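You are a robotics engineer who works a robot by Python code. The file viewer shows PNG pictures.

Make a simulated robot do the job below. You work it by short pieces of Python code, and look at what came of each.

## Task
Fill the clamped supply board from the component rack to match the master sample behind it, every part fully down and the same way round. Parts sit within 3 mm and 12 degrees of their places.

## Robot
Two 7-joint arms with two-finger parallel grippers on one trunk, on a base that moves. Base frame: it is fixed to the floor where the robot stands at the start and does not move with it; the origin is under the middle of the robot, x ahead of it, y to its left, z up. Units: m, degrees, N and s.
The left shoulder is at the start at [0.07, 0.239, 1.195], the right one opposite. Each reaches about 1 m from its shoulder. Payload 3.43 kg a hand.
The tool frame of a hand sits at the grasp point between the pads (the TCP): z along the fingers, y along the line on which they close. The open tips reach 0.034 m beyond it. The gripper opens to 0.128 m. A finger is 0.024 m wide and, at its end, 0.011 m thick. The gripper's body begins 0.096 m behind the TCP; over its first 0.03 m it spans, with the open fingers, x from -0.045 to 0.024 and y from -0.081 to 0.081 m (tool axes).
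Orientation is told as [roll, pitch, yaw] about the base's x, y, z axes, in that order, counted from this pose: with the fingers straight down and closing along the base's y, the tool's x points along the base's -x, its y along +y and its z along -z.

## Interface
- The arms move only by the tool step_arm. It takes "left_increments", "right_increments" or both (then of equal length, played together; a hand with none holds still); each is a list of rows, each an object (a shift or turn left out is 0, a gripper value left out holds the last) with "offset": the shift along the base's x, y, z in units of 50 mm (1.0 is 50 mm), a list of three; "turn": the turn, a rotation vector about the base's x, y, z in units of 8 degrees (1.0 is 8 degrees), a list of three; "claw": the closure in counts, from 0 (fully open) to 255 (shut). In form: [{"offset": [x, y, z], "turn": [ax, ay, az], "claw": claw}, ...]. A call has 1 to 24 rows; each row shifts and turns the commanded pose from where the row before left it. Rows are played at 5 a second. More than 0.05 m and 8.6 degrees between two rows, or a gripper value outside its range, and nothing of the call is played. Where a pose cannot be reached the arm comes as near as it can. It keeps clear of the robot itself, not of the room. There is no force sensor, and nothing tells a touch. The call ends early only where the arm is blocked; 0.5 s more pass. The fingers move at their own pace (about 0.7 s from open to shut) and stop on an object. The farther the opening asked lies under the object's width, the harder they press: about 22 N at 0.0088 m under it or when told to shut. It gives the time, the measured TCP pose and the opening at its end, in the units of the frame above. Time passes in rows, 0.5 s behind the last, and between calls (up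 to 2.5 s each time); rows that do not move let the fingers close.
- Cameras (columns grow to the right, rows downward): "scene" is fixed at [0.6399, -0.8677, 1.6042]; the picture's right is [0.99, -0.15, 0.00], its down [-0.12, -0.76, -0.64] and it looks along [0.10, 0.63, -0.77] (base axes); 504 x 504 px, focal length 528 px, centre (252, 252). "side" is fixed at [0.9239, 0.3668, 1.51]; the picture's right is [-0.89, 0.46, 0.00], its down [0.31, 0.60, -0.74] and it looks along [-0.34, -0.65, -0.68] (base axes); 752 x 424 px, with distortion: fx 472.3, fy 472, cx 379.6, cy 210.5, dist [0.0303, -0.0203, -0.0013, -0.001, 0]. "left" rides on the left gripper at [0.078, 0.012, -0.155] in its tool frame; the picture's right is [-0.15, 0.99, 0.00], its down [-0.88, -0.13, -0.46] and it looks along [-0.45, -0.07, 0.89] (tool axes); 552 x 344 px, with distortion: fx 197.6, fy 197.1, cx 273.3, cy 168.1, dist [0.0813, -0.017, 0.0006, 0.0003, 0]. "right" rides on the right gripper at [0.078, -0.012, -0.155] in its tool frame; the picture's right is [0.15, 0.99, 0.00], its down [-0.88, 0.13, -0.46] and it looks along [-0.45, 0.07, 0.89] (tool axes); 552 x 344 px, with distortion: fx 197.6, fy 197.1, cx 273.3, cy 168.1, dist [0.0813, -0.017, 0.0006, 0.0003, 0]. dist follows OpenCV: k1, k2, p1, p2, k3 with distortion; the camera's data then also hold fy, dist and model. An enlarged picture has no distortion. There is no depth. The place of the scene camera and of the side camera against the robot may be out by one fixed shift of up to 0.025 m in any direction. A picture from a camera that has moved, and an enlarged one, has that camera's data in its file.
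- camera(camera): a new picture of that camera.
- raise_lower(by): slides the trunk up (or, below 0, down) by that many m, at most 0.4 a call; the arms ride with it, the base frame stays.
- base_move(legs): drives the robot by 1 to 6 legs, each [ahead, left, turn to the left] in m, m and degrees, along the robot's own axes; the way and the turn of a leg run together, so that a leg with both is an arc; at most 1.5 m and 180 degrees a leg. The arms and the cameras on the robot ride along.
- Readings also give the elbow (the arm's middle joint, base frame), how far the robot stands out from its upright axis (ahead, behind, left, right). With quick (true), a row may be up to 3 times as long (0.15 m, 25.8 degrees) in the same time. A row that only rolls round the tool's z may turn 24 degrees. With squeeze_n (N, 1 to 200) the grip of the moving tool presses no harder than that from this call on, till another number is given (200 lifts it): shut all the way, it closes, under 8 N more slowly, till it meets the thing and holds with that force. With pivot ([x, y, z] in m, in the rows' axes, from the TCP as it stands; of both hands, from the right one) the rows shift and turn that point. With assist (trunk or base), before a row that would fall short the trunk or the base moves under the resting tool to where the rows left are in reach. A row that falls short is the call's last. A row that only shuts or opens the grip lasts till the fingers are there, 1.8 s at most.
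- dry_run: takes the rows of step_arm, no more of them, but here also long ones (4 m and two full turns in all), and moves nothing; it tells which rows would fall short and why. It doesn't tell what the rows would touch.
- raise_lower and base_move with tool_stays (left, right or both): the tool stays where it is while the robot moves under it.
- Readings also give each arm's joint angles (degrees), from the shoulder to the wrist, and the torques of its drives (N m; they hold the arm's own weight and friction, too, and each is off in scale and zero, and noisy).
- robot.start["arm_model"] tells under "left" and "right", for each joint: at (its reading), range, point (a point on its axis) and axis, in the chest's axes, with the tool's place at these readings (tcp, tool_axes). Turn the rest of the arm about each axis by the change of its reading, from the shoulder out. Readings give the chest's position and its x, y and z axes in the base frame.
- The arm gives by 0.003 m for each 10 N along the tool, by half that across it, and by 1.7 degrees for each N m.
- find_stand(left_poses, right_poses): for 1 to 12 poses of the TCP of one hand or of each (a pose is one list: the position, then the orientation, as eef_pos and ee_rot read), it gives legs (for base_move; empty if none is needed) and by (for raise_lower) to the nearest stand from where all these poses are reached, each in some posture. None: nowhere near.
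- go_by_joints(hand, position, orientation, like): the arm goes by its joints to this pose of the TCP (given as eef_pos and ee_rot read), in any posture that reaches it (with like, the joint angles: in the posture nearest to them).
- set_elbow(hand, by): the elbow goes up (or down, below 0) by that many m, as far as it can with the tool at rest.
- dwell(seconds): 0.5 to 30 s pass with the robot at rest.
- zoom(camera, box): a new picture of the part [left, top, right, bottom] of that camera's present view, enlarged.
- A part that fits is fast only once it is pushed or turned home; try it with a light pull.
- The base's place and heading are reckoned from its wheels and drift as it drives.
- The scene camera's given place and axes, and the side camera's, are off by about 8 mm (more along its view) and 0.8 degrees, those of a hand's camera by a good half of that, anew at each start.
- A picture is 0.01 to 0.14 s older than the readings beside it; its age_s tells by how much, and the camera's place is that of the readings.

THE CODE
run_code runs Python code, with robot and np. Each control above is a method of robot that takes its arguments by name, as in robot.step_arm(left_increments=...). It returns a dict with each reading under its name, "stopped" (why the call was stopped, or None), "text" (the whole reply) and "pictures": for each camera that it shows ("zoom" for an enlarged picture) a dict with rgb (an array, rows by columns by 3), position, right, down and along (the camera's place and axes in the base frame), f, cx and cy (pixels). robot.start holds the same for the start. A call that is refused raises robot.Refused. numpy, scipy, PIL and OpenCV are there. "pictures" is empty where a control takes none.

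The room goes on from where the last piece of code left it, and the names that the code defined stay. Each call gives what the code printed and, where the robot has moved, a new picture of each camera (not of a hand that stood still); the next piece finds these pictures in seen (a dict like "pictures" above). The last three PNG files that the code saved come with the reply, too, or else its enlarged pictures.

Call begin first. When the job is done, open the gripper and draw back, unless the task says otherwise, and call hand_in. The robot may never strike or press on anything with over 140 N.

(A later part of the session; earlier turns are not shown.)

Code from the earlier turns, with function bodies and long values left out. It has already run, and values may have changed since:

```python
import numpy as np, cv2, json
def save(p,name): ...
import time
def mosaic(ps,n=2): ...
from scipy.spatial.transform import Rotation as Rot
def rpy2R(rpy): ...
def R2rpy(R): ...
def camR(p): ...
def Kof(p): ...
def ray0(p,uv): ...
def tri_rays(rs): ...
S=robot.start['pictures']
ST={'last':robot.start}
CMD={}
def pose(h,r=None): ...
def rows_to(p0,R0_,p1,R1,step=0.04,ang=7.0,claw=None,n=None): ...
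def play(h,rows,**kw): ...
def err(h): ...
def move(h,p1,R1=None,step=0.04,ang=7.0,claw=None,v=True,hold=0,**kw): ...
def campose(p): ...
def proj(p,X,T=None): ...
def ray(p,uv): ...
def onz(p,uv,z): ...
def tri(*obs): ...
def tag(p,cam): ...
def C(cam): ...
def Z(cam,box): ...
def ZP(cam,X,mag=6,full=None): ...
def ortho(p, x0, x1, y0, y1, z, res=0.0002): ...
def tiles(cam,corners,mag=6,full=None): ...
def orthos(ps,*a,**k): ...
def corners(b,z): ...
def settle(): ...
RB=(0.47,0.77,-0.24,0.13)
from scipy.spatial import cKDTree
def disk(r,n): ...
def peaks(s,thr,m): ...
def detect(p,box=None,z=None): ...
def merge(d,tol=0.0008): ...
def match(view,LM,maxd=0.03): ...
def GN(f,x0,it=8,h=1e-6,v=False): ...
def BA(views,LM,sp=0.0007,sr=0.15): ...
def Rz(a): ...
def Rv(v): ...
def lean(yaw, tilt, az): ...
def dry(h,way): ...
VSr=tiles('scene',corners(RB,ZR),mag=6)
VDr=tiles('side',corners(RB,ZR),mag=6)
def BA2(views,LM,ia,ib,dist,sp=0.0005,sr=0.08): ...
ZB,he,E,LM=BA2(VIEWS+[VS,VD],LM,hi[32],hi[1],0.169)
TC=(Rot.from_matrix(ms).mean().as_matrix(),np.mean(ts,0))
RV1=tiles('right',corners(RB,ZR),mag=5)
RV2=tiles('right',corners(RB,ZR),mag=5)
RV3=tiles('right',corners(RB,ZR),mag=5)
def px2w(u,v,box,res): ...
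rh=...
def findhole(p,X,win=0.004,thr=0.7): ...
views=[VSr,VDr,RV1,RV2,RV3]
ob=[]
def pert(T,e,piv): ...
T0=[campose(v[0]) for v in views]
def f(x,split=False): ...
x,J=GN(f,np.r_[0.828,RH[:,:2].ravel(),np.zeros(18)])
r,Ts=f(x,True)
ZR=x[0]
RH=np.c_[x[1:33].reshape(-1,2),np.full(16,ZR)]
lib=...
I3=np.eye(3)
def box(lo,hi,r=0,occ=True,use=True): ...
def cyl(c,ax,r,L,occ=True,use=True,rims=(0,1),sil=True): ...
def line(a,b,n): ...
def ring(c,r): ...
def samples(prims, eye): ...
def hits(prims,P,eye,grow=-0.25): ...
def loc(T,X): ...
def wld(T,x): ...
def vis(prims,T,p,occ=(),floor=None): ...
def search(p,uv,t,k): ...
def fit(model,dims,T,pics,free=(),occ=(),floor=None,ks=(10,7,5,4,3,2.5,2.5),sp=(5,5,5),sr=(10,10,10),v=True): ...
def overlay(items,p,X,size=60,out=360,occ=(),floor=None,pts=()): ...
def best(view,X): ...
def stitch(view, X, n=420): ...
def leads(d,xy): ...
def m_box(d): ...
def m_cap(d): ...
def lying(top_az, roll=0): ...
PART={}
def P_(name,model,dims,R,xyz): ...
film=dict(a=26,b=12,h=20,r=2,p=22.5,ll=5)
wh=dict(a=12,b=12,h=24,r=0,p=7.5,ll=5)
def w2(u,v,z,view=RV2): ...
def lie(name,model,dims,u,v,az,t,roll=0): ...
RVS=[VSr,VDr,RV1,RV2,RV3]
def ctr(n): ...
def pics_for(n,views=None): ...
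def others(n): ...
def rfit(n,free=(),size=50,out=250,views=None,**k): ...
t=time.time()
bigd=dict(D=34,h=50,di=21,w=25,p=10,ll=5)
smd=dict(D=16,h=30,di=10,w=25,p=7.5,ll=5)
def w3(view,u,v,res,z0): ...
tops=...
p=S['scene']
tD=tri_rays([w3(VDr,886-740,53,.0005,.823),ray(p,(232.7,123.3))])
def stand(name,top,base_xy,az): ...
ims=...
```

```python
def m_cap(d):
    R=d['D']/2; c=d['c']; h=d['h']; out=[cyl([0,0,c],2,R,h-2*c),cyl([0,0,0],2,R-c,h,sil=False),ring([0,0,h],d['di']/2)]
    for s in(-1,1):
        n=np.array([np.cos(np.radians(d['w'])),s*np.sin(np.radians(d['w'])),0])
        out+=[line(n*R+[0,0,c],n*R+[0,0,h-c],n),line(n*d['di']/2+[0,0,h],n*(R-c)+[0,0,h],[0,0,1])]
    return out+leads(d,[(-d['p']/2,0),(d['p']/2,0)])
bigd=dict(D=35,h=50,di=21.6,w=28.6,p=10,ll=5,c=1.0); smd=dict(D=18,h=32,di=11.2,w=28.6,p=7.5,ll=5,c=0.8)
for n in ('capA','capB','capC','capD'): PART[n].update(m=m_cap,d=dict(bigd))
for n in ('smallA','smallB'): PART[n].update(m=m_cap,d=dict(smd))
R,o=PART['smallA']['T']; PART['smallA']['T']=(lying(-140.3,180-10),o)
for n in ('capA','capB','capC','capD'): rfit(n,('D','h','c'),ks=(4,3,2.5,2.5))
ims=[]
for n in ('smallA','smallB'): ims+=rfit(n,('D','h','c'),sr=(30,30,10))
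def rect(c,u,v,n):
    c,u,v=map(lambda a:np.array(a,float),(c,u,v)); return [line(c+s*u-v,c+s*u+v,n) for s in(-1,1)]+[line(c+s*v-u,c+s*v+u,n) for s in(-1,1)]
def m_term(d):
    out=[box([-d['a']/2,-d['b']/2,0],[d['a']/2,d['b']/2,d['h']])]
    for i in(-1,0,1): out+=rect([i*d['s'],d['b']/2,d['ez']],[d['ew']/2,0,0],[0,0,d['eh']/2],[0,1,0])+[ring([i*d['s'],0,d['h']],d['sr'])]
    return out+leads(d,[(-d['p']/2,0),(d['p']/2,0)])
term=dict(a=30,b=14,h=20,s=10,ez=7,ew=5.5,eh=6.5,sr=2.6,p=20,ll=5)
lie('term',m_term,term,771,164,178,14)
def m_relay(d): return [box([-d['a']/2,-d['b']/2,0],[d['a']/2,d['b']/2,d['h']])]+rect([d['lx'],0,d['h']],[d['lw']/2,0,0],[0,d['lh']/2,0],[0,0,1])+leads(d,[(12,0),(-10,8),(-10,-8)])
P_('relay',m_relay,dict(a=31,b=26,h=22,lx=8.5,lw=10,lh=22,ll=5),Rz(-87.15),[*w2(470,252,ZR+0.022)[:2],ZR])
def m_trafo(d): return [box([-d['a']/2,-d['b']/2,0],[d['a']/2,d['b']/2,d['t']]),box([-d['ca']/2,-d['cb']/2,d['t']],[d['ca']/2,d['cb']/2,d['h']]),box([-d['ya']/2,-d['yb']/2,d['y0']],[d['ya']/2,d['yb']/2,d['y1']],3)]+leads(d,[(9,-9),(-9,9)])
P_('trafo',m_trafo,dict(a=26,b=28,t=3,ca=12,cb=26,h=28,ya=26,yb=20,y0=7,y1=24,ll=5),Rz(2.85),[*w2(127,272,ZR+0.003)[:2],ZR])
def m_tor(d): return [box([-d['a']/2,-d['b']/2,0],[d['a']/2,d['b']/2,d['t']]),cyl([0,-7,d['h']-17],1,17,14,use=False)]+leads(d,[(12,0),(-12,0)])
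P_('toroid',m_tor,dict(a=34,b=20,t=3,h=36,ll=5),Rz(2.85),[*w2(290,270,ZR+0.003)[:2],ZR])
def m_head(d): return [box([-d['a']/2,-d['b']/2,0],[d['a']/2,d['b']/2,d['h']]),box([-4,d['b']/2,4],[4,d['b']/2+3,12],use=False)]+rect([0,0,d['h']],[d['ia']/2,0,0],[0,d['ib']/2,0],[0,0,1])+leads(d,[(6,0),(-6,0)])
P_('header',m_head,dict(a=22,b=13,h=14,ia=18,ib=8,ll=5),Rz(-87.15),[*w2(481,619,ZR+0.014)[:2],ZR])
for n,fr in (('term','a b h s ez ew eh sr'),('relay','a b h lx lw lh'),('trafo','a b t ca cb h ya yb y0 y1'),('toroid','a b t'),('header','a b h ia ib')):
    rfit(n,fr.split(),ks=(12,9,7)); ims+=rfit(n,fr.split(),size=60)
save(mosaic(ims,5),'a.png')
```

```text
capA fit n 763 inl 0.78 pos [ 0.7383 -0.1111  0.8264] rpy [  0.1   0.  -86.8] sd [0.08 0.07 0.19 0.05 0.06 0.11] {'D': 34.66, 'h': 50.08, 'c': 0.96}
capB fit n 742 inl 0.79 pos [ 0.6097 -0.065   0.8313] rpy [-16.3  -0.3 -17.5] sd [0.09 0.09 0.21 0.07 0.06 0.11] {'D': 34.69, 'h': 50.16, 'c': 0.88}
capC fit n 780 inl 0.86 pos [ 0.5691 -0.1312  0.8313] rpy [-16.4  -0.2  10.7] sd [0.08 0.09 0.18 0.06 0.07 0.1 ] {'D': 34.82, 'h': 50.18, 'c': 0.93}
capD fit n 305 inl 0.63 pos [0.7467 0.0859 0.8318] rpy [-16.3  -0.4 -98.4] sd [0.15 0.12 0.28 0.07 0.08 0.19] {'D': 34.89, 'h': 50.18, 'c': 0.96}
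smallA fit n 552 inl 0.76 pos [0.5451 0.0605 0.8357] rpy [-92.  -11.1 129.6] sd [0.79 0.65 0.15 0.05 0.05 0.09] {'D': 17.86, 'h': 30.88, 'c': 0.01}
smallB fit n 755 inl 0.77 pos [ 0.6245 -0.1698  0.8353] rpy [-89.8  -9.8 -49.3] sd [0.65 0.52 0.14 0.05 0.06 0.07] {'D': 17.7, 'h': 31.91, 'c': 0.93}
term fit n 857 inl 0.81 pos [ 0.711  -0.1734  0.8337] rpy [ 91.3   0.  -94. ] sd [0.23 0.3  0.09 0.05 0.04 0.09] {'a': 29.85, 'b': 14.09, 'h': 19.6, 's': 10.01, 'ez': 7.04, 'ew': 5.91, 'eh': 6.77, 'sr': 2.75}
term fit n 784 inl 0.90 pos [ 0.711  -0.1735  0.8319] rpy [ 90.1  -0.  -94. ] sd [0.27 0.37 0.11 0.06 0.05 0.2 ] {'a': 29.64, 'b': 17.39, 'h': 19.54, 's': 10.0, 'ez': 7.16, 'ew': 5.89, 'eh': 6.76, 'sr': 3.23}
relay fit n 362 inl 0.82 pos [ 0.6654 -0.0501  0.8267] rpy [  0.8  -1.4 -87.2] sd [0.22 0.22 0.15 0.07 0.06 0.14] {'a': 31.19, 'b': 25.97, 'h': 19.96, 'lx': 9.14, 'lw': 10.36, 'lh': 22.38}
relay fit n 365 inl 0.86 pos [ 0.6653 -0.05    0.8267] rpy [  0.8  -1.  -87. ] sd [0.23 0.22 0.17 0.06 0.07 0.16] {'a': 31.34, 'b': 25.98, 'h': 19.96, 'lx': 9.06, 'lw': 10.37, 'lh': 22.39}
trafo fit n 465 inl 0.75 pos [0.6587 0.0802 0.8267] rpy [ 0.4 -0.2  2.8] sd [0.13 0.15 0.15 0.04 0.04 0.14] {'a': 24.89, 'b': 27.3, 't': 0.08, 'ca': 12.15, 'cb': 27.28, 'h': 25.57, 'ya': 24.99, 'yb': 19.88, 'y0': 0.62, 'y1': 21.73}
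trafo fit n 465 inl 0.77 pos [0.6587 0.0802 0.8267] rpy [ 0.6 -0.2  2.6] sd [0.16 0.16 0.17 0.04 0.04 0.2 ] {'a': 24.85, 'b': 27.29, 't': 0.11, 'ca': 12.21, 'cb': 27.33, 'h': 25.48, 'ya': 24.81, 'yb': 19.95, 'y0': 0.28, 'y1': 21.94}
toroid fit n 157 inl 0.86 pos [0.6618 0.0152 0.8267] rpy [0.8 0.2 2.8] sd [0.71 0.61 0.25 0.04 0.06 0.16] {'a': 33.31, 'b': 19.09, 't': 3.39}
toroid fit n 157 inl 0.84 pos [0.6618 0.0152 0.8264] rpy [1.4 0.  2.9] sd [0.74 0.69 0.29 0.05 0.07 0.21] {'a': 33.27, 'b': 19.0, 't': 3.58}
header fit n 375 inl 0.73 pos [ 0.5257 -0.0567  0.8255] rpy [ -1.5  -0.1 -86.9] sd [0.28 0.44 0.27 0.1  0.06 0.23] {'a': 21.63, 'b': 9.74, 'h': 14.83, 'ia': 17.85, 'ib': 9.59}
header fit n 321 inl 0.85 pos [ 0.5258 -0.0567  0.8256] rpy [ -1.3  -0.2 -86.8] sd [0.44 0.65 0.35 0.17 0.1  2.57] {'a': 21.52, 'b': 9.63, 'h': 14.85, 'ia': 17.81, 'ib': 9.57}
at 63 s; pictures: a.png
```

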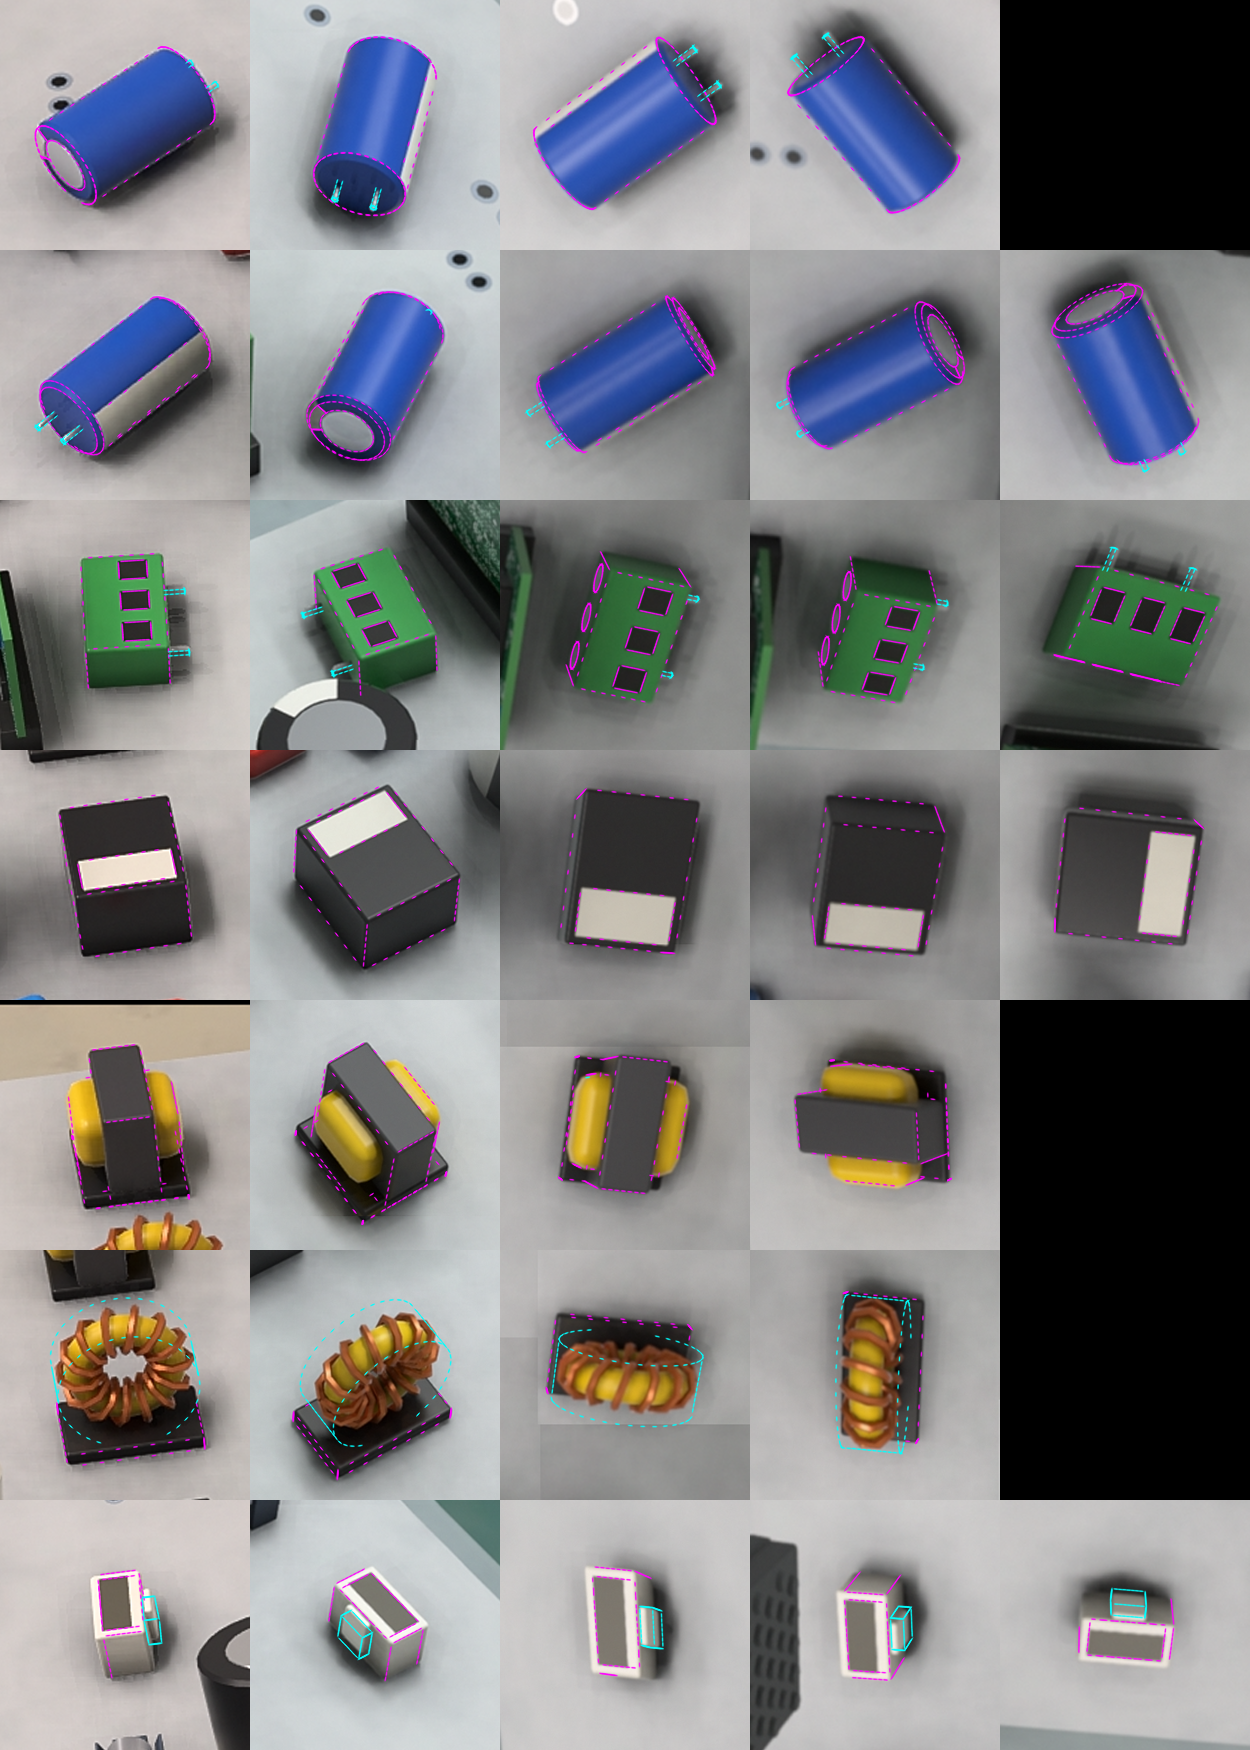

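```python
lib2=r'''
def claw_for(w): return float(np.clip(255*(1-w/0.128),0,255))
def grip(w,h='right',**k):
    r=play(h,[{'claw':int(round(claw_for(w)))}],**k); return r[h+'_opening']
def reg(view,rack=False,v=True,extra=None):
    for p in view: p.pop('T',None)
    T0=campose(view[0]); piv=view[0]['pose']['right'][0]; ob=[]
    D=[]
    for p in view:
        try: d=detect(p)
        except Exception as e: d=np.zeros((0,6))
        D+=[(p,r) for r in d]
    if len(D)>=3:
        A=np.array([r[:3] for p,r in D]); df=(LM[None,:,1:3]-A[:,None,1:3]); same=(A[:,0][:,None]==LM[None,:,0])&(np.linalg.norm(df,axis=2)<0.007); c=df[same]
        if len(c):
            n=np.array([len(x) for x in cKDTree(c).query_ball_point(c,0.001)]); s=c[n.argmax()]
            dd,idx=cKDTree(np.c_[LM[:,1:3],LM[:,0]]).query(np.c_[A[:,1:3]+s,A[:,0]])
            if n.max()>=3: ob+=[(D[i][0],np.r_[LM[idx[i],1:3],ZB],D[i][1][3:5]) for i in np.nonzero(dd<0.0018)[0]]
    if rack:
        for X in RH:
            for p in view:
                c=findhole(p,X,0.003,0.8)
                if c: ob.append((p,X,c[0]))
    if len(ob)<3:
        print(' reg: too few marks',len(ob)); return None
    sg=np.r_[[np.radians(0.07)]*3,[0.0008]*3]; w=np.ones(len(ob)); x=np.zeros(6)
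    def res(e):
        T=pert(T0,e,piv); return np.array([proj(p,X,T)-uv for p,X,uv in ob])
    for it in range(5):
        x,J=GN(lambda e:np.r_[(res(e)*w[:,None]).ravel()/0.25,e/sg],x,2); r=np.linalg.norm(res(x),axis=1); w=1/(1+(r/(2.0 if it<1 else 0.5))**2)
    T=pert(T0,x,piv)
    for p in view: p['T']=T
    if v: print(' reg n',int((r<0.7).sum()),'/',len(ob),'dev mm',(x[3:]*1000).round(2),'deg',np.degrees(x[:3]).round(2))
    return T
def tool_of(Tc): R=Tc[0]@TC[0].T; return R,Tc[1]-R@TC[1]
def mul(A,B): return A[0]@B[0],A[1]+A[0]@B[1]
def inv(A): return A[0].T,-A[0].T@A[1]
def look(X,cams=('scene','side'),rack=False,wide=2.5,v=True):
    full=C('right'); h=ZP('right',X,6,full); w=ZP('right',X,wide,full); T=reg([h,w],rack,v)
    return [h]+[ZP(c,X,6,FULL[c]) for c in cams],tool_of(campose(h)),w
'''
exec(lib2)
FULL={c:C(c) for c in('scene','side')}
r=move('right',[0.60,-0.30,1.0],lean(-180,0,0)); r=move('right',[0.60,-0.45,0.92],lean(-177,0,0)); print(grip(0.03)); r=move('right',[0.60,-0.45,0.865]); settle()
X=np.array([0.60,-0.45,0.84]); ps,TT,w=look(X)
print('tool',TT[1],R2rpy(TT[0]),pose('right')[0],ST['last']['right_opening'])
def m_fing(d):
    return [box([d['x']-d['w']/2,s*d['o']/2+d['y']+(0 if s>0 else -d['t']),d['z']-d['L']],[d['x']+d['w']/2,s*d['o']/2+d['y']+(d['t'] if s>0 else 0),d['z']]) for s in(-1,1)]
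fd=dict(x=0,y=0,z=34,w=24,t=11,L=40,o=ST['last']['right_opening']*1000)
save(mosaic([overlay([(m_fing(fd),TT)],p,X,75,500) for p in ps],3),'a.png')
```

```text
right at [ 0.6001 -0.3001  1.004 ] [-0.2, -0.2, -180.0] err mm [ 0.1 -0.1  4. ] deg [ 0.2  0.2 -0. ] open 0.1279
right at [ 0.5981 -0.4483  0.9219] [-0.3, -0.3, -177.1] err mm [-1.9  1.7  1.9] deg [ 0.28  0.32 -0.1 ] open 0.1279
0.0301
right at [ 0.6016 -0.4509  0.8682] [-0.1, -0.2, -177.1] err mm [ 1.6 -0.9  3.2] deg [ 0.09  0.2  -0.1 ] open 0.0301
 reg n 85 / 86 dev mm [ 1.38  0.98 -0.56] deg [-0.02 -0.1   0.  ]
tool [ 0.5998 -0.4505  0.8674] [  -0.0937   -0.075  -177.1205] [ 0.6016 -0.4508  0.8679] 0.0301
at 70 s; pictures: scene, right, side, a.png
```

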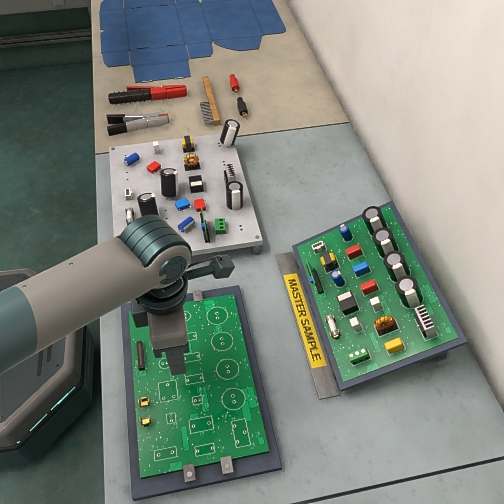

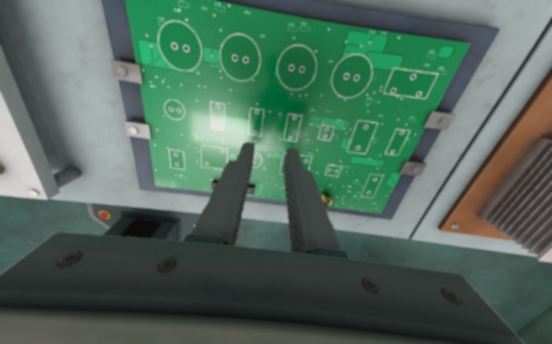

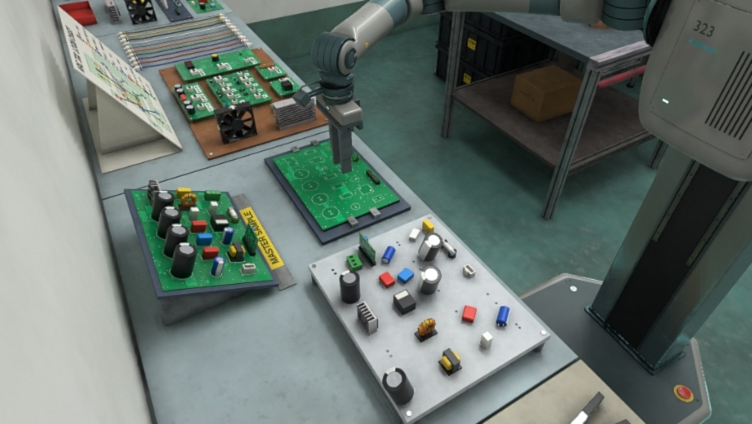

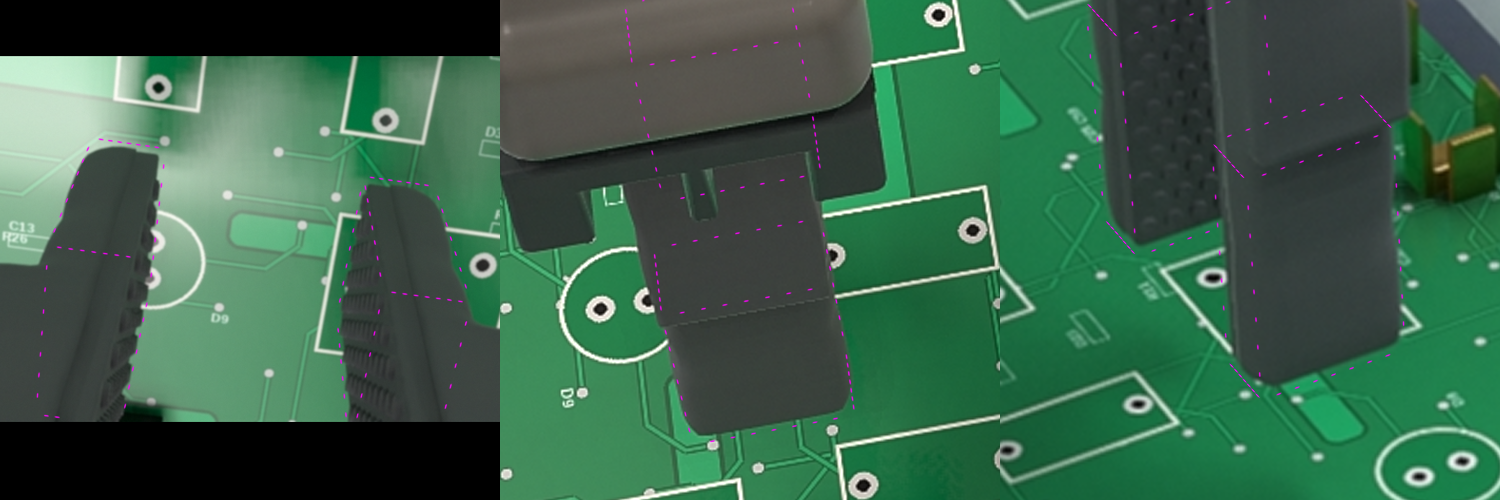

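```python
r=move('right',[0.60,-0.45,1.0]); grip(0.128)
print(dry('right',[([0.68,-0.46,1.02],lean(-90,0,0)),([0.76,-0.46,1.02],lean(0,15,180))]))
r=move('right',[0.66,-0.46,1.02],lean(-90,0,0)); r=move('right',[0.72,-0.46,1.02],lean(-10,15,180)); r=settle(); print(r['right_joint angles'])
MB=(0.80,1.0,-0.63,-0.30)
MV=tiles('right',corners(MB,0.85),mag=5); print(len(MV))
q=stitch(MV,np.array([0.89,-0.46,0.86]),n=1100); save(q,'a.png')
```

```text
right at [ 0.5973 -0.4505  1.0018] [-0.1, -0.1, -177.1] err mm [-2.7 -0.5  1.8] deg [ 0.09  0.11 -0.1 ] open 0.0301
every row is in reach
right at [ 0.6585 -0.4615  1.0228] [-0.3, -0.1, -90.1] err mm [-1.5 -1.5  2.8] deg [-0.1  0.3 -0.1] open 0.1277
right at [ 0.718  -0.4616  1.0228] [2.7, -14.8, -10.5] err mm [-2.  -1.6  2.8] deg [ 0.03 -0.04 -0.15] open 0.1277
[89.5, 55.5, -79.4, 81.1, -98.4, 86.3, -144.7]
4
at 79 s; pictures: scene, right, side, a.png
```

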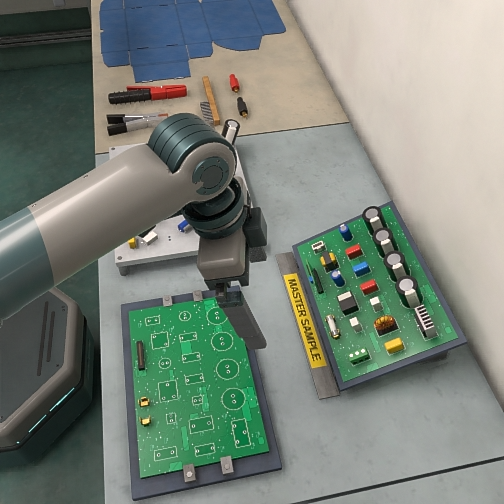

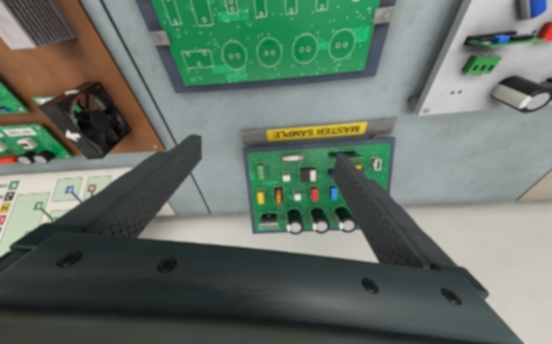

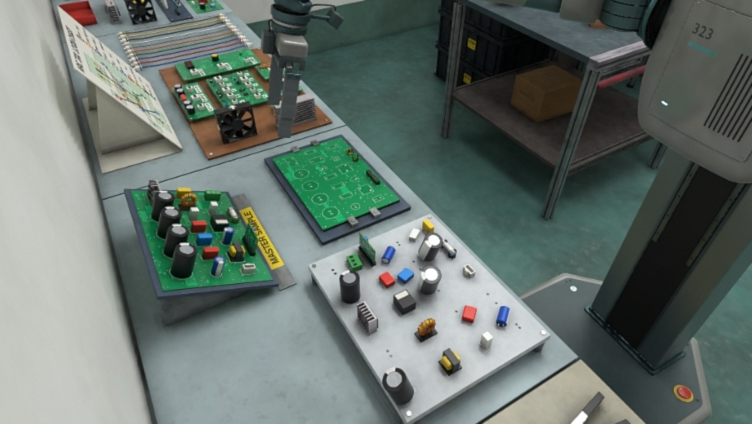

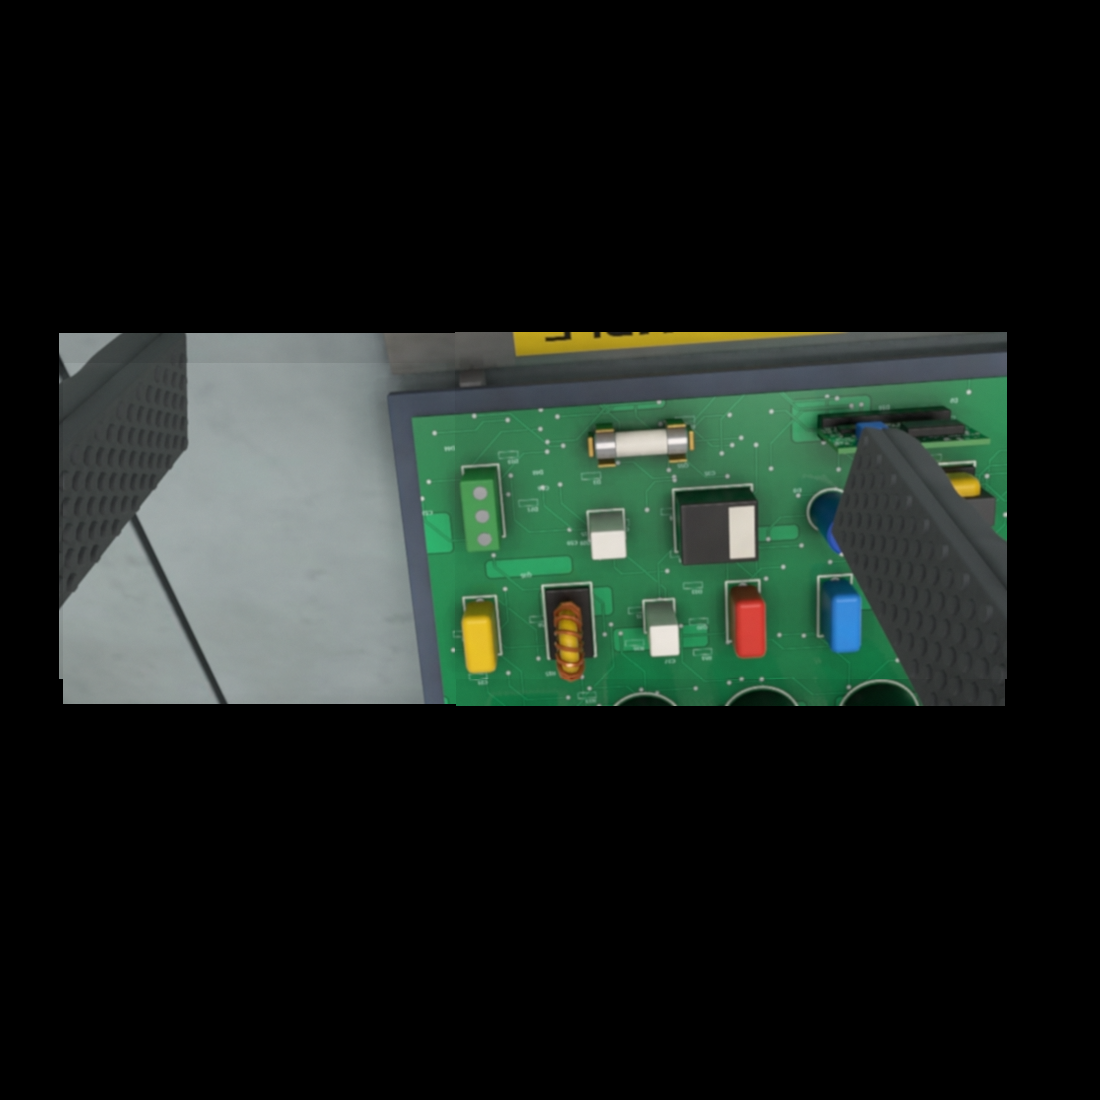

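```python
r=move('right',[0.82,-0.40,1.05],lean(-30,10,180)); r=settle(); print(r['right_joint angles'])
MV=tiles('right',corners((0.80,1.05,-0.60,-0.22),0.83),mag=6); print(len(MV))
q=stitch(MV,np.array([0.92,-0.40,0.83]),n=1100); save(cv2.rotate(q['rgb'],cv2.ROTATE_180)[150:950],'a.png')
ims=[]
for X in ([0.672,-0.18,0.845],[0.529,-0.122,0.84],[0.735,-0.046,0.845]):
    X=np.array(X)
    for v in RVS:
        q=stitch(v,X); ims.append(overlay([],q,X,75,300) if q else np.zeros((300,300,3),np.uint8))
save(mosaic(ims,5),'b.png')
```

```text
right at [ 0.8188 -0.3993  1.0525] [5.1, -8.4, -30.5] err mm [-1.2  0.7  2.5] deg [ 0.18  0.18 -0.11] open 0.1277
[94.1, 33.4, -79.7, 47.5, -98.3, 91.6, -136.4]
12
at 81 s; pictures: scene, right, side, a.png, b.png
```

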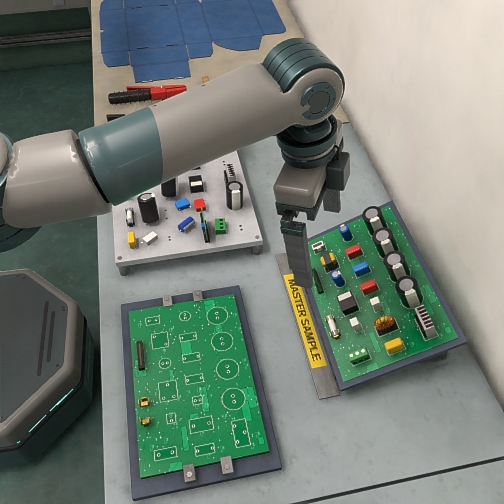

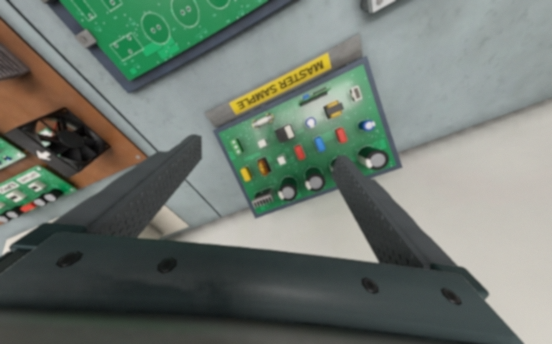

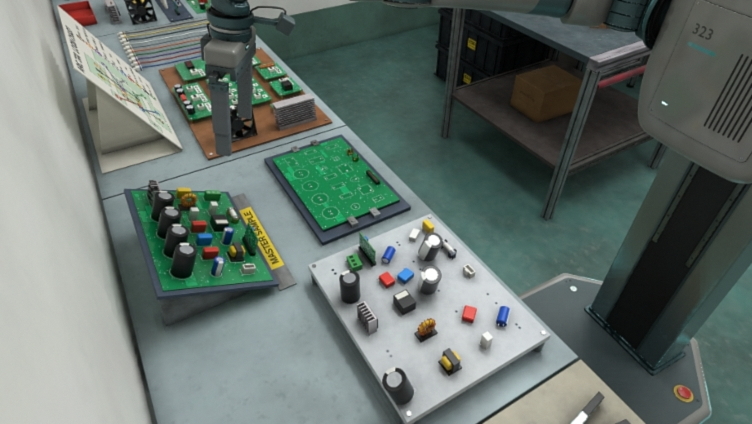

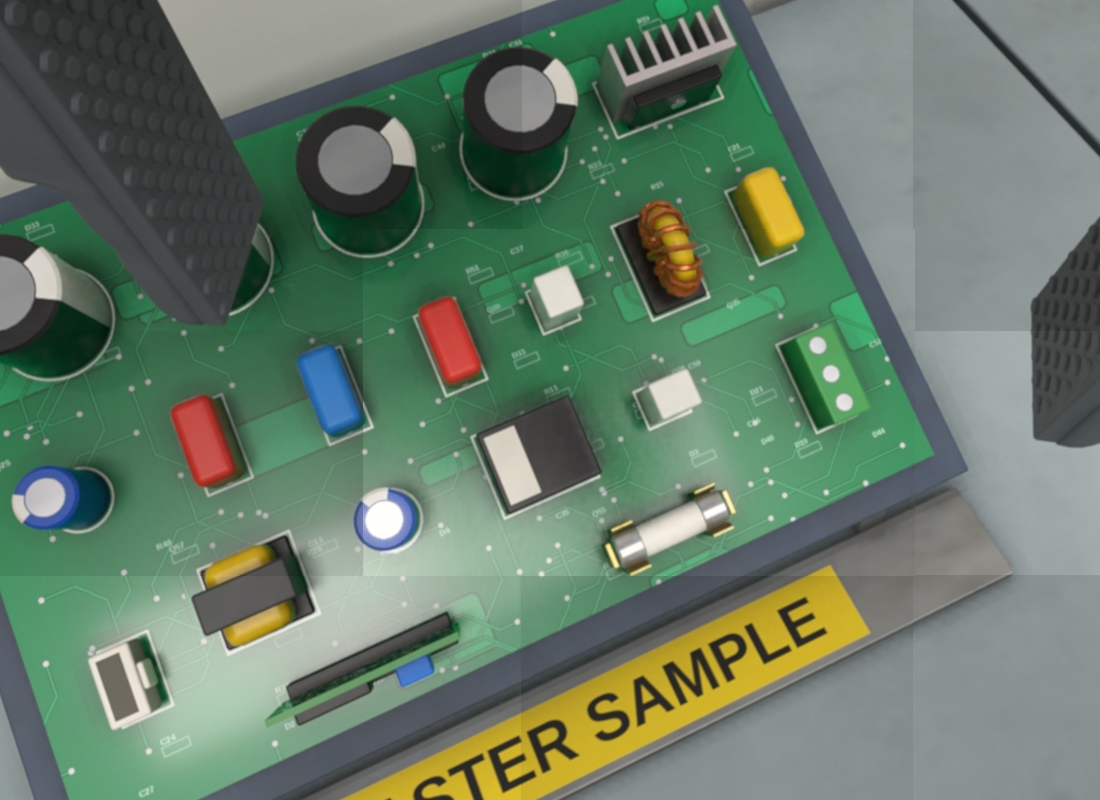

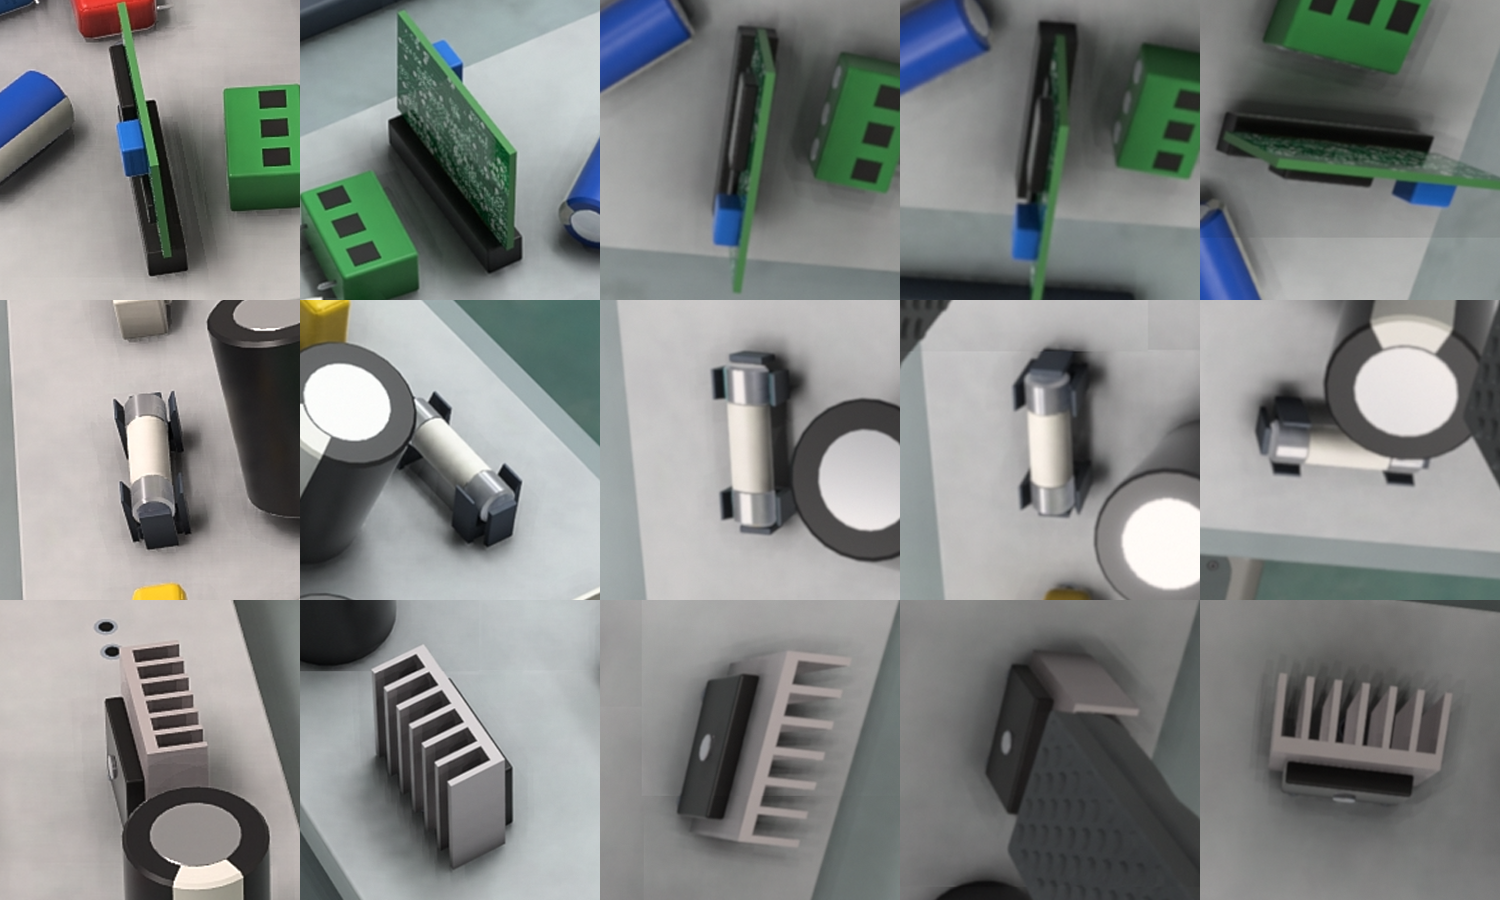

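```python
r=move('right',[0.70,-0.44,1.03],lean(-60,0,0)); r=move('right',[0.63,-0.43,0.93],lean(-87,0,0)); grip(0.03); r=move('right',[0.63,-0.43,0.855])
def where(rack=False,v=False,X=None,mag=2.5):
    if X is None:
        p,R=CMD['right']; X=p+R[:,2]*0.034
    w=ZP('right',X,mag); T=reg([w],rack,v); return tool_of(campose(w))
def dev(T):
    pc,Rc=CMD['right']; tip=lambda p,R:p+R[:,2]*0.03
    return ((tip(T[1],T[0])-tip(pc,Rc))*1000).round(2),Rot.from_matrix(T[0]@Rc.T).as_rotvec(degrees=True).round(2)
print(dev(where())); settle(); print(dev(where())); robot.dwell(seconds=2); print(dev(where()))
for d in ([.3,0,0],[.3,0,0],[-.3,0,0],[-.3,0,0],[0,.3,0],[0,.3,0],[0,-.6,0],[0,0,-2],[0,0,-2],[0,0,-2],[0,0,2],[0,0,4],[2,0,0],[-2,0,0]):
    r=move('right',CMD['right'][0]+np.array(d)/1000,v=False,hold=1); print(d,*dev(where()),err('right')[0].round(1),r['chest position'][2])
save(np.zeros((8,8,3),np.uint8),'a.png')
```

```text
right at [ 0.6997 -0.4409  1.0319] [0.0, -0.2, -60.0] err mm [-0.3 -0.9  1.9] deg [-0.17 -0.1  -0.  ] open 0.1277
right at [ 0.6268 -0.4316  0.934 ] [-0.4, -0.3, -87.2] err mm [-3.2 -1.6  4. ] deg [-0.32  0.38 -0.2 ] open 0.1277
right at [ 0.6254 -0.4297  0.8562] [0.0, -0.4, -87.2] err mm [-4.6  0.3  1.2] deg [-0.4  -0.02 -0.2 ] open 0.0297
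(array([-3.86, -0.34,  2.12]), array([-0.29,  0.04, -0.24]))
(array([-3.73, -0.56,  1.87]), array([-0.28, -0.03, -0.24]))
(array([-3.68, -0.53,  1.98]), array([-0.28, -0.03, -0.24]))
right at [ 0.6271 -0.4307  0.8571] [-0.1, -0.2, -87.2] err mm [-3.2 -0.7  2.1] deg [-0.2   0.09 -0.2 ] open 0.0297
[0.3, 0, 0] [-3.21 -0.45  1.94] [-0.26 -0.01 -0.25] [-3.2 -0.7  2.1] 1.1928
[0.3, 0, 0] [-2.59 -0.37  2.  ] [-0.27 -0.01 -0.25] [-1.7 -0.2  2.4] 1.1928
[-0.3, 0, 0] [-2.09 -0.36  2.09] [-0.28 -0.01 -0.25] [-1.2 -0.2  2.5] 1.1928
[-0.3, 0, 0] [-1.79 -0.33  2.06] [-0.29 -0.01 -0.25] [-0.9 -0.2  2.4] 1.1928
[0, 0.3, 0] [-1.99 -1.29  2.11] [-0.26 -0.02 -0.25] [-1.8 -1.1  2. ] 1.1928
right at [ 0.6281 -0.4308  0.857 ] [-0.1, -0.5, -87.2] err mm [-1.9 -1.4  2. ] deg [-0.5   0.07 -0.2 ] open 0.0297
[0, 0.3, 0] [-2.11 -1.6   2.1 ] [-0.26 -0.   -0.26] [-1.9 -1.4  2. ] 1.1928
[0, -0.6, 0] [-2.15 -0.87  2.12] [-0.26 -0.01 -0.25] [-2.  -0.7  2. ] 1.1928
right at [ 0.6275 -0.4296  0.8561] [-0.1, -0.5, -87.2] err mm [-2.5  0.4  3.1] deg [-0.5   0.07 -0.2 ] open 0.0297
[0, 0, -2] [-2.1  -0.63  2.16] [-0.3  -0.03 -0.25] [-2.5  0.4  3.1] 1.1928
right at [ 0.6288 -0.4295  0.8543] [-0.1, -0.5, -87.2] err mm [-1.2  0.5  3.3] deg [-0.5   0.07 -0.2 ] open 0.0297
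[0, 0, -2] [-1.91 -0.82  2.16] [-0.3  -0.01 -0.25] [-1.2  0.5  3.3] 1.1928
right at [ 0.6277 -0.4318  0.852 ] [-0.1, -0.5, -87.2] err mm [-2.3 -1.8  3. ] deg [-0.5   0.07 -0.2 ] open 0.0297
[0, 0, -2] [-2.17 -1.41  2.3 ] [-0.28 -0.   -0.25] [-2.3 -1.8  3. ] 1.1928
[0, 0, 2] [-1.5  -0.85  1.7 ] [-0.28 -0.03 -0.26] [-0.6 -1.   0.8] 1.1928
[0, 0, 4] [-2.14 -1.13  1.71] [-0.28 -0.03 -0.24] [-1.8 -1.2  2. ] 1.1928
[2, 0, 0] [-2.25 -0.98  1.55] [-0.27  0.02 -0.27] [-1.7 -0.2  2.4] 1.1928
right at [ 0.6289 -0.4314  0.8581] [0.2, -0.3, -87.2] err mm [-1.1 -1.4  3.1] deg [-0.29 -0.21 -0.2 ] open 0.0297
[-2, 0, 0] [-1.97 -0.44  1.82] [-0.27 -0.04 -0.22] [-1.1 -1.4  3.1] 1.1928
at 96 s; pictures: scene, right, side, a.png
```

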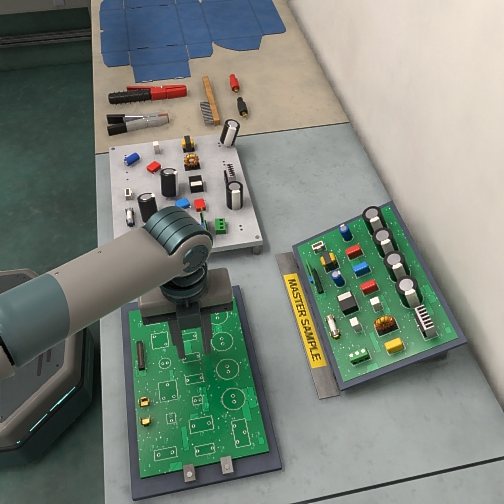

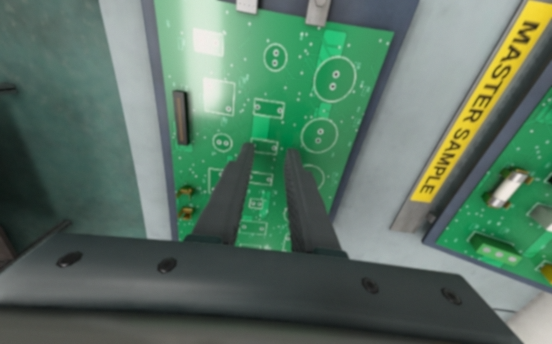

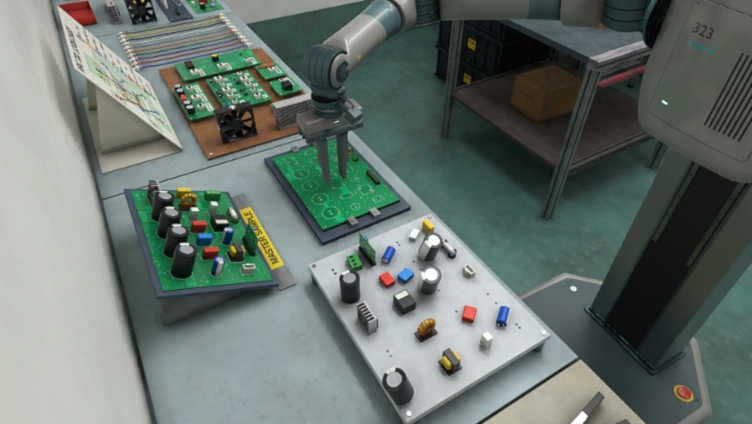

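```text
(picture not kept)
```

```python
def blank(): save(np.zeros((2,2,3),np.uint8),'a.png')
for n in (1,1,1,5,5,10,10):
    r=play('right',[{'offset':[0,0,0]}]*n); print('hold',n,*dev(where()),err('right')[0].round(1),r['right_joint angles'])
for d in ([0,0,-6],[0,0,6],[0,0,-6],[0,0,6],[0,0,-6],[0,0,6],[0,1,0],[0,-1,0],[1,0,0],[-1,0,0]):
    p=CMD['right'][0]+np.array(d)/1000; r=play('right',rows_to(*CMD['right'],p,CMD['right'][1],n=4)+[{'offset':[0,0,0]}]*4); CMD['right']=(p,CMD['right'][1]); print(d,*dev(where()),err('right')[0].round(1))
blank()
```

```text
hold 1 [-2.13 -1.05  1.85] [-0.25 -0.02 -0.24] [-1.4 -1.2  2.3] [75.0, 56.9, -82.2, 89.2, -98.5, 85.0, -60.6]
hold 1 [-2.17 -1.1   1.8 ] [-0.3  -0.02 -0.26] [-1.4 -1.3  2.3] [75.0, 56.9, -82.2, 89.2, -98.5, 85.0, -60.6]
hold 1 [-2.17 -1.15  1.78] [-0.3  -0.01 -0.26] [-1.4 -1.3  2.3] [75.0, 56.9, -82.2, 89.2, -98.5, 85.0, -60.6]
hold 5 [-2.14 -1.09  1.81] [-0.3  -0.02 -0.25] [-1.4 -1.2  2.3] [75.0, 56.9, -82.2, 89.2, -98.5, 85.0, -60.6]
hold 5 [-2.14 -1.08  1.8 ] [-0.3  -0.02 -0.25] [-1.4 -1.2  2.3] [75.0, 56.9, -82.2, 89.2, -98.5, 85.0, -60.6]
hold 10 [-2.14 -1.09  1.81] [-0.3  -0.02 -0.25] [-1.4 -1.2  2.3] [75.0, 56.9, -82.2, 89.2, -98.5, 85.0, -60.6]
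hold 10 [-2.14 -1.09  1.8 ] [-0.3  -0.02 -0.25] [-1.4 -1.2  2.3] [75.0, 56.9, -82.2, 89.2, -98.5, 85.0, -60.6]
[0, 0, -6] [-1.71 -1.16  2.23] [-0.28 -0.02 -0.25] [-1.6 -1.1  3.2]
[0, 0, 6] [-1.38 -1.86  2.12] [-0.29 -0.02 -0.25] [ 0.  -1.5  1.8]
[0, 0, -6] [-2.31 -1.95  1.81] [-0.29 -0.04 -0.25] [-1.6 -2.3  1.2]
[0, 0, 6] [-1.53 -0.62  1.44] [-0.26 -0.03 -0.25] [-1.6 -1.2  1.7]
[0, 0, -6] [-1.84 -1.46  1.53] [-0.28 -0.01 -0.25] [-2.1 -1.2  1.4]
[0, 0, 6] [-1.98 -0.77  2.16] [-0.3   0.01 -0.26] [-2.2 -0.5  2.2]
[0, 1, 0] [-1.84 -0.44  2.22] [-0.3  -0.02 -0.24] [-2.6 -1.9  2.1]
[0, -1, 0] [-1.16 -0.8   2.34] [-0.31 -0.03 -0.25] [-1.4 -0.7  2.7]
[1, 0, 0] [-2.17 -0.83  2.32] [-0.31 -0.03 -0.25] [-2.4 -0.7  2.7]
[-1, 0, 0] [-1.19 -0.82  2.31] [-0.31 -0.02 -0.25] [-1.4 -0.7  2.7]
at 121 s; pictures: scene, side
```

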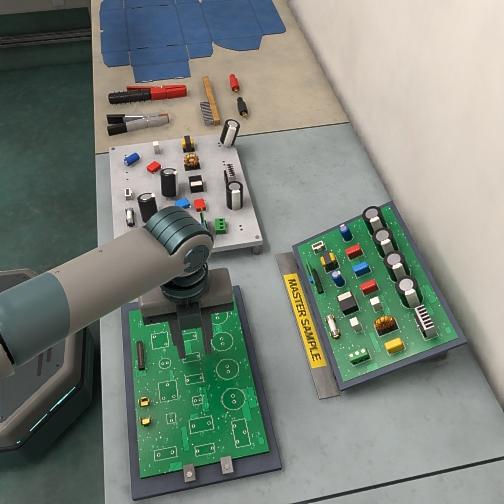

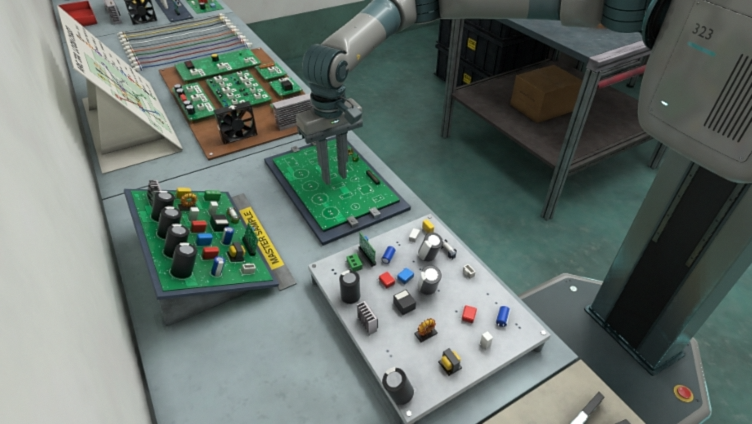

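```python
def trunk(by):
    r=robot.raise_lower(by=by); ST['last']=r
    for h in CMD: CMD[h]=(CMD[h][0]+[0,0,by],CMD[h][1])
    if r['stopped']: print('STOPPED',r['stopped'])
    return r
print(*dev(where()))
for by in (-0.003,-0.003,0.006,-0.001,-0.001,-0.0005,-0.006,0.0085):
    r=trunk(by); print(by,*dev(where()),err('right')[0].round(1),r['chest position'],r['right_joint angles'],r['clock'])
for d in ([0,0,0],[0,0,-3],[0,0,3]):
    r=move('right',CMD['right'][0]+np.array(d)/1000,v=False,hold=2); print(d,*dev(where()),err('right')[0].round(1),r['chest position'][2])
blank()
```

```text
[-1.19 -0.82  2.31] [-0.31 -0.02 -0.25]
-0.003 [-1.24 -1.13  1.64] [-0.3  -0.01 -0.26] [-1.8 -0.8  2.2] [0.0042, -0.0007, 1.1909] [76.0, 56.8, -84.1, 88.9, -97.9, 84.1, -60.6] 121.5
-0.003 [-1.25 -0.67  2.44] [-0.31  0.01 -0.24] [-0.2 -0.5  3.7] [0.0033, -0.0012, 1.1878] [76.1, 56.8, -84.0, 89.0, -97.9, 84.2, -60.6] 122.1
0.006 [-1.72 -1.64  1.71] [-0.3  -0.01 -0.26] [-1.3 -2.9  2.3] [0.0029, -0.0001, 1.1912] [76.2, 56.9, -84.0, 89.0, -97.8, 84.3, -60.6] 122.8
-0.001 [-1.54 -1.16  2.87] [-0.28 -0.03 -0.24] [-1.1 -2.4  3.5] [0.0031, -0.0001, 1.1912] [76.2, 56.9, -84.0, 89.1, -97.8, 84.3, -60.6] 123.3
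-0.001 [-1.63 -0.79  2.09] [-0.32 -0.04 -0.25] [-0.4 -0.1  1.8] [0.0031, -0.0001, 1.1912] [76.1, 56.8, -84.1, 89.0, -97.9, 84.1, -60.5] 124.2
-0.0005 [-1.81 -1.48  1.76] [-0.26 -0.01 -0.25] [-1.2 -1.2  1.5] [0.004, -0.0007, 1.1894] [76.0, 56.9, -83.7, 89.1, -97.9, 84.4, -60.6] 125.0
-0.006 [-1.17 -1.13  2.12] [-0.26 -0.01 -0.26] [ 0.7 -1.3  1.9] [0.0046, 0.0007, 1.1835] [76.2, 56.8, -84.1, 89.0, -97.9, 84.2, -60.6] 125.8
0.0085 [-1.55 -1.55  1.36] [-0.3  -0.02 -0.25] [-1.  -2.2  2. ] [0.0041, -0.0002, 1.1891] [76.7, 57.0, -84.5, 89.1, -97.6, 84.3, -60.6] 126.7
right at [ 0.629  -0.4322  0.8572] [0.0, -0.4, -87.2] err mm [-1.  -2.2  2.2] deg [-0.4  -0.02 -0.2 ] open 0.0297
[0, 0, 0] [-1.48 -1.62  1.52] [-0.29 -0.01 -0.26] [-1.  -2.2  2.2] 1.1891
[0, 0, -3] [-1.51 -1.36  1.82] [-0.29  0.01 -0.26] [-0.6 -1.7  2.2] 1.1891
right at [ 0.6283 -0.4311  0.8575] [0.0, -0.4, -87.2] err mm [-1.7 -1.1  2.5] deg [-0.4  -0.02 -0.2 ] open 0.0297
[0, 0, 3] [-1.69 -0.95  1.8 ] [-0.29 -0.06 -0.23] [-1.7 -1.1  2.5] 1.1891
at 129 s; pictures: scene, side
```

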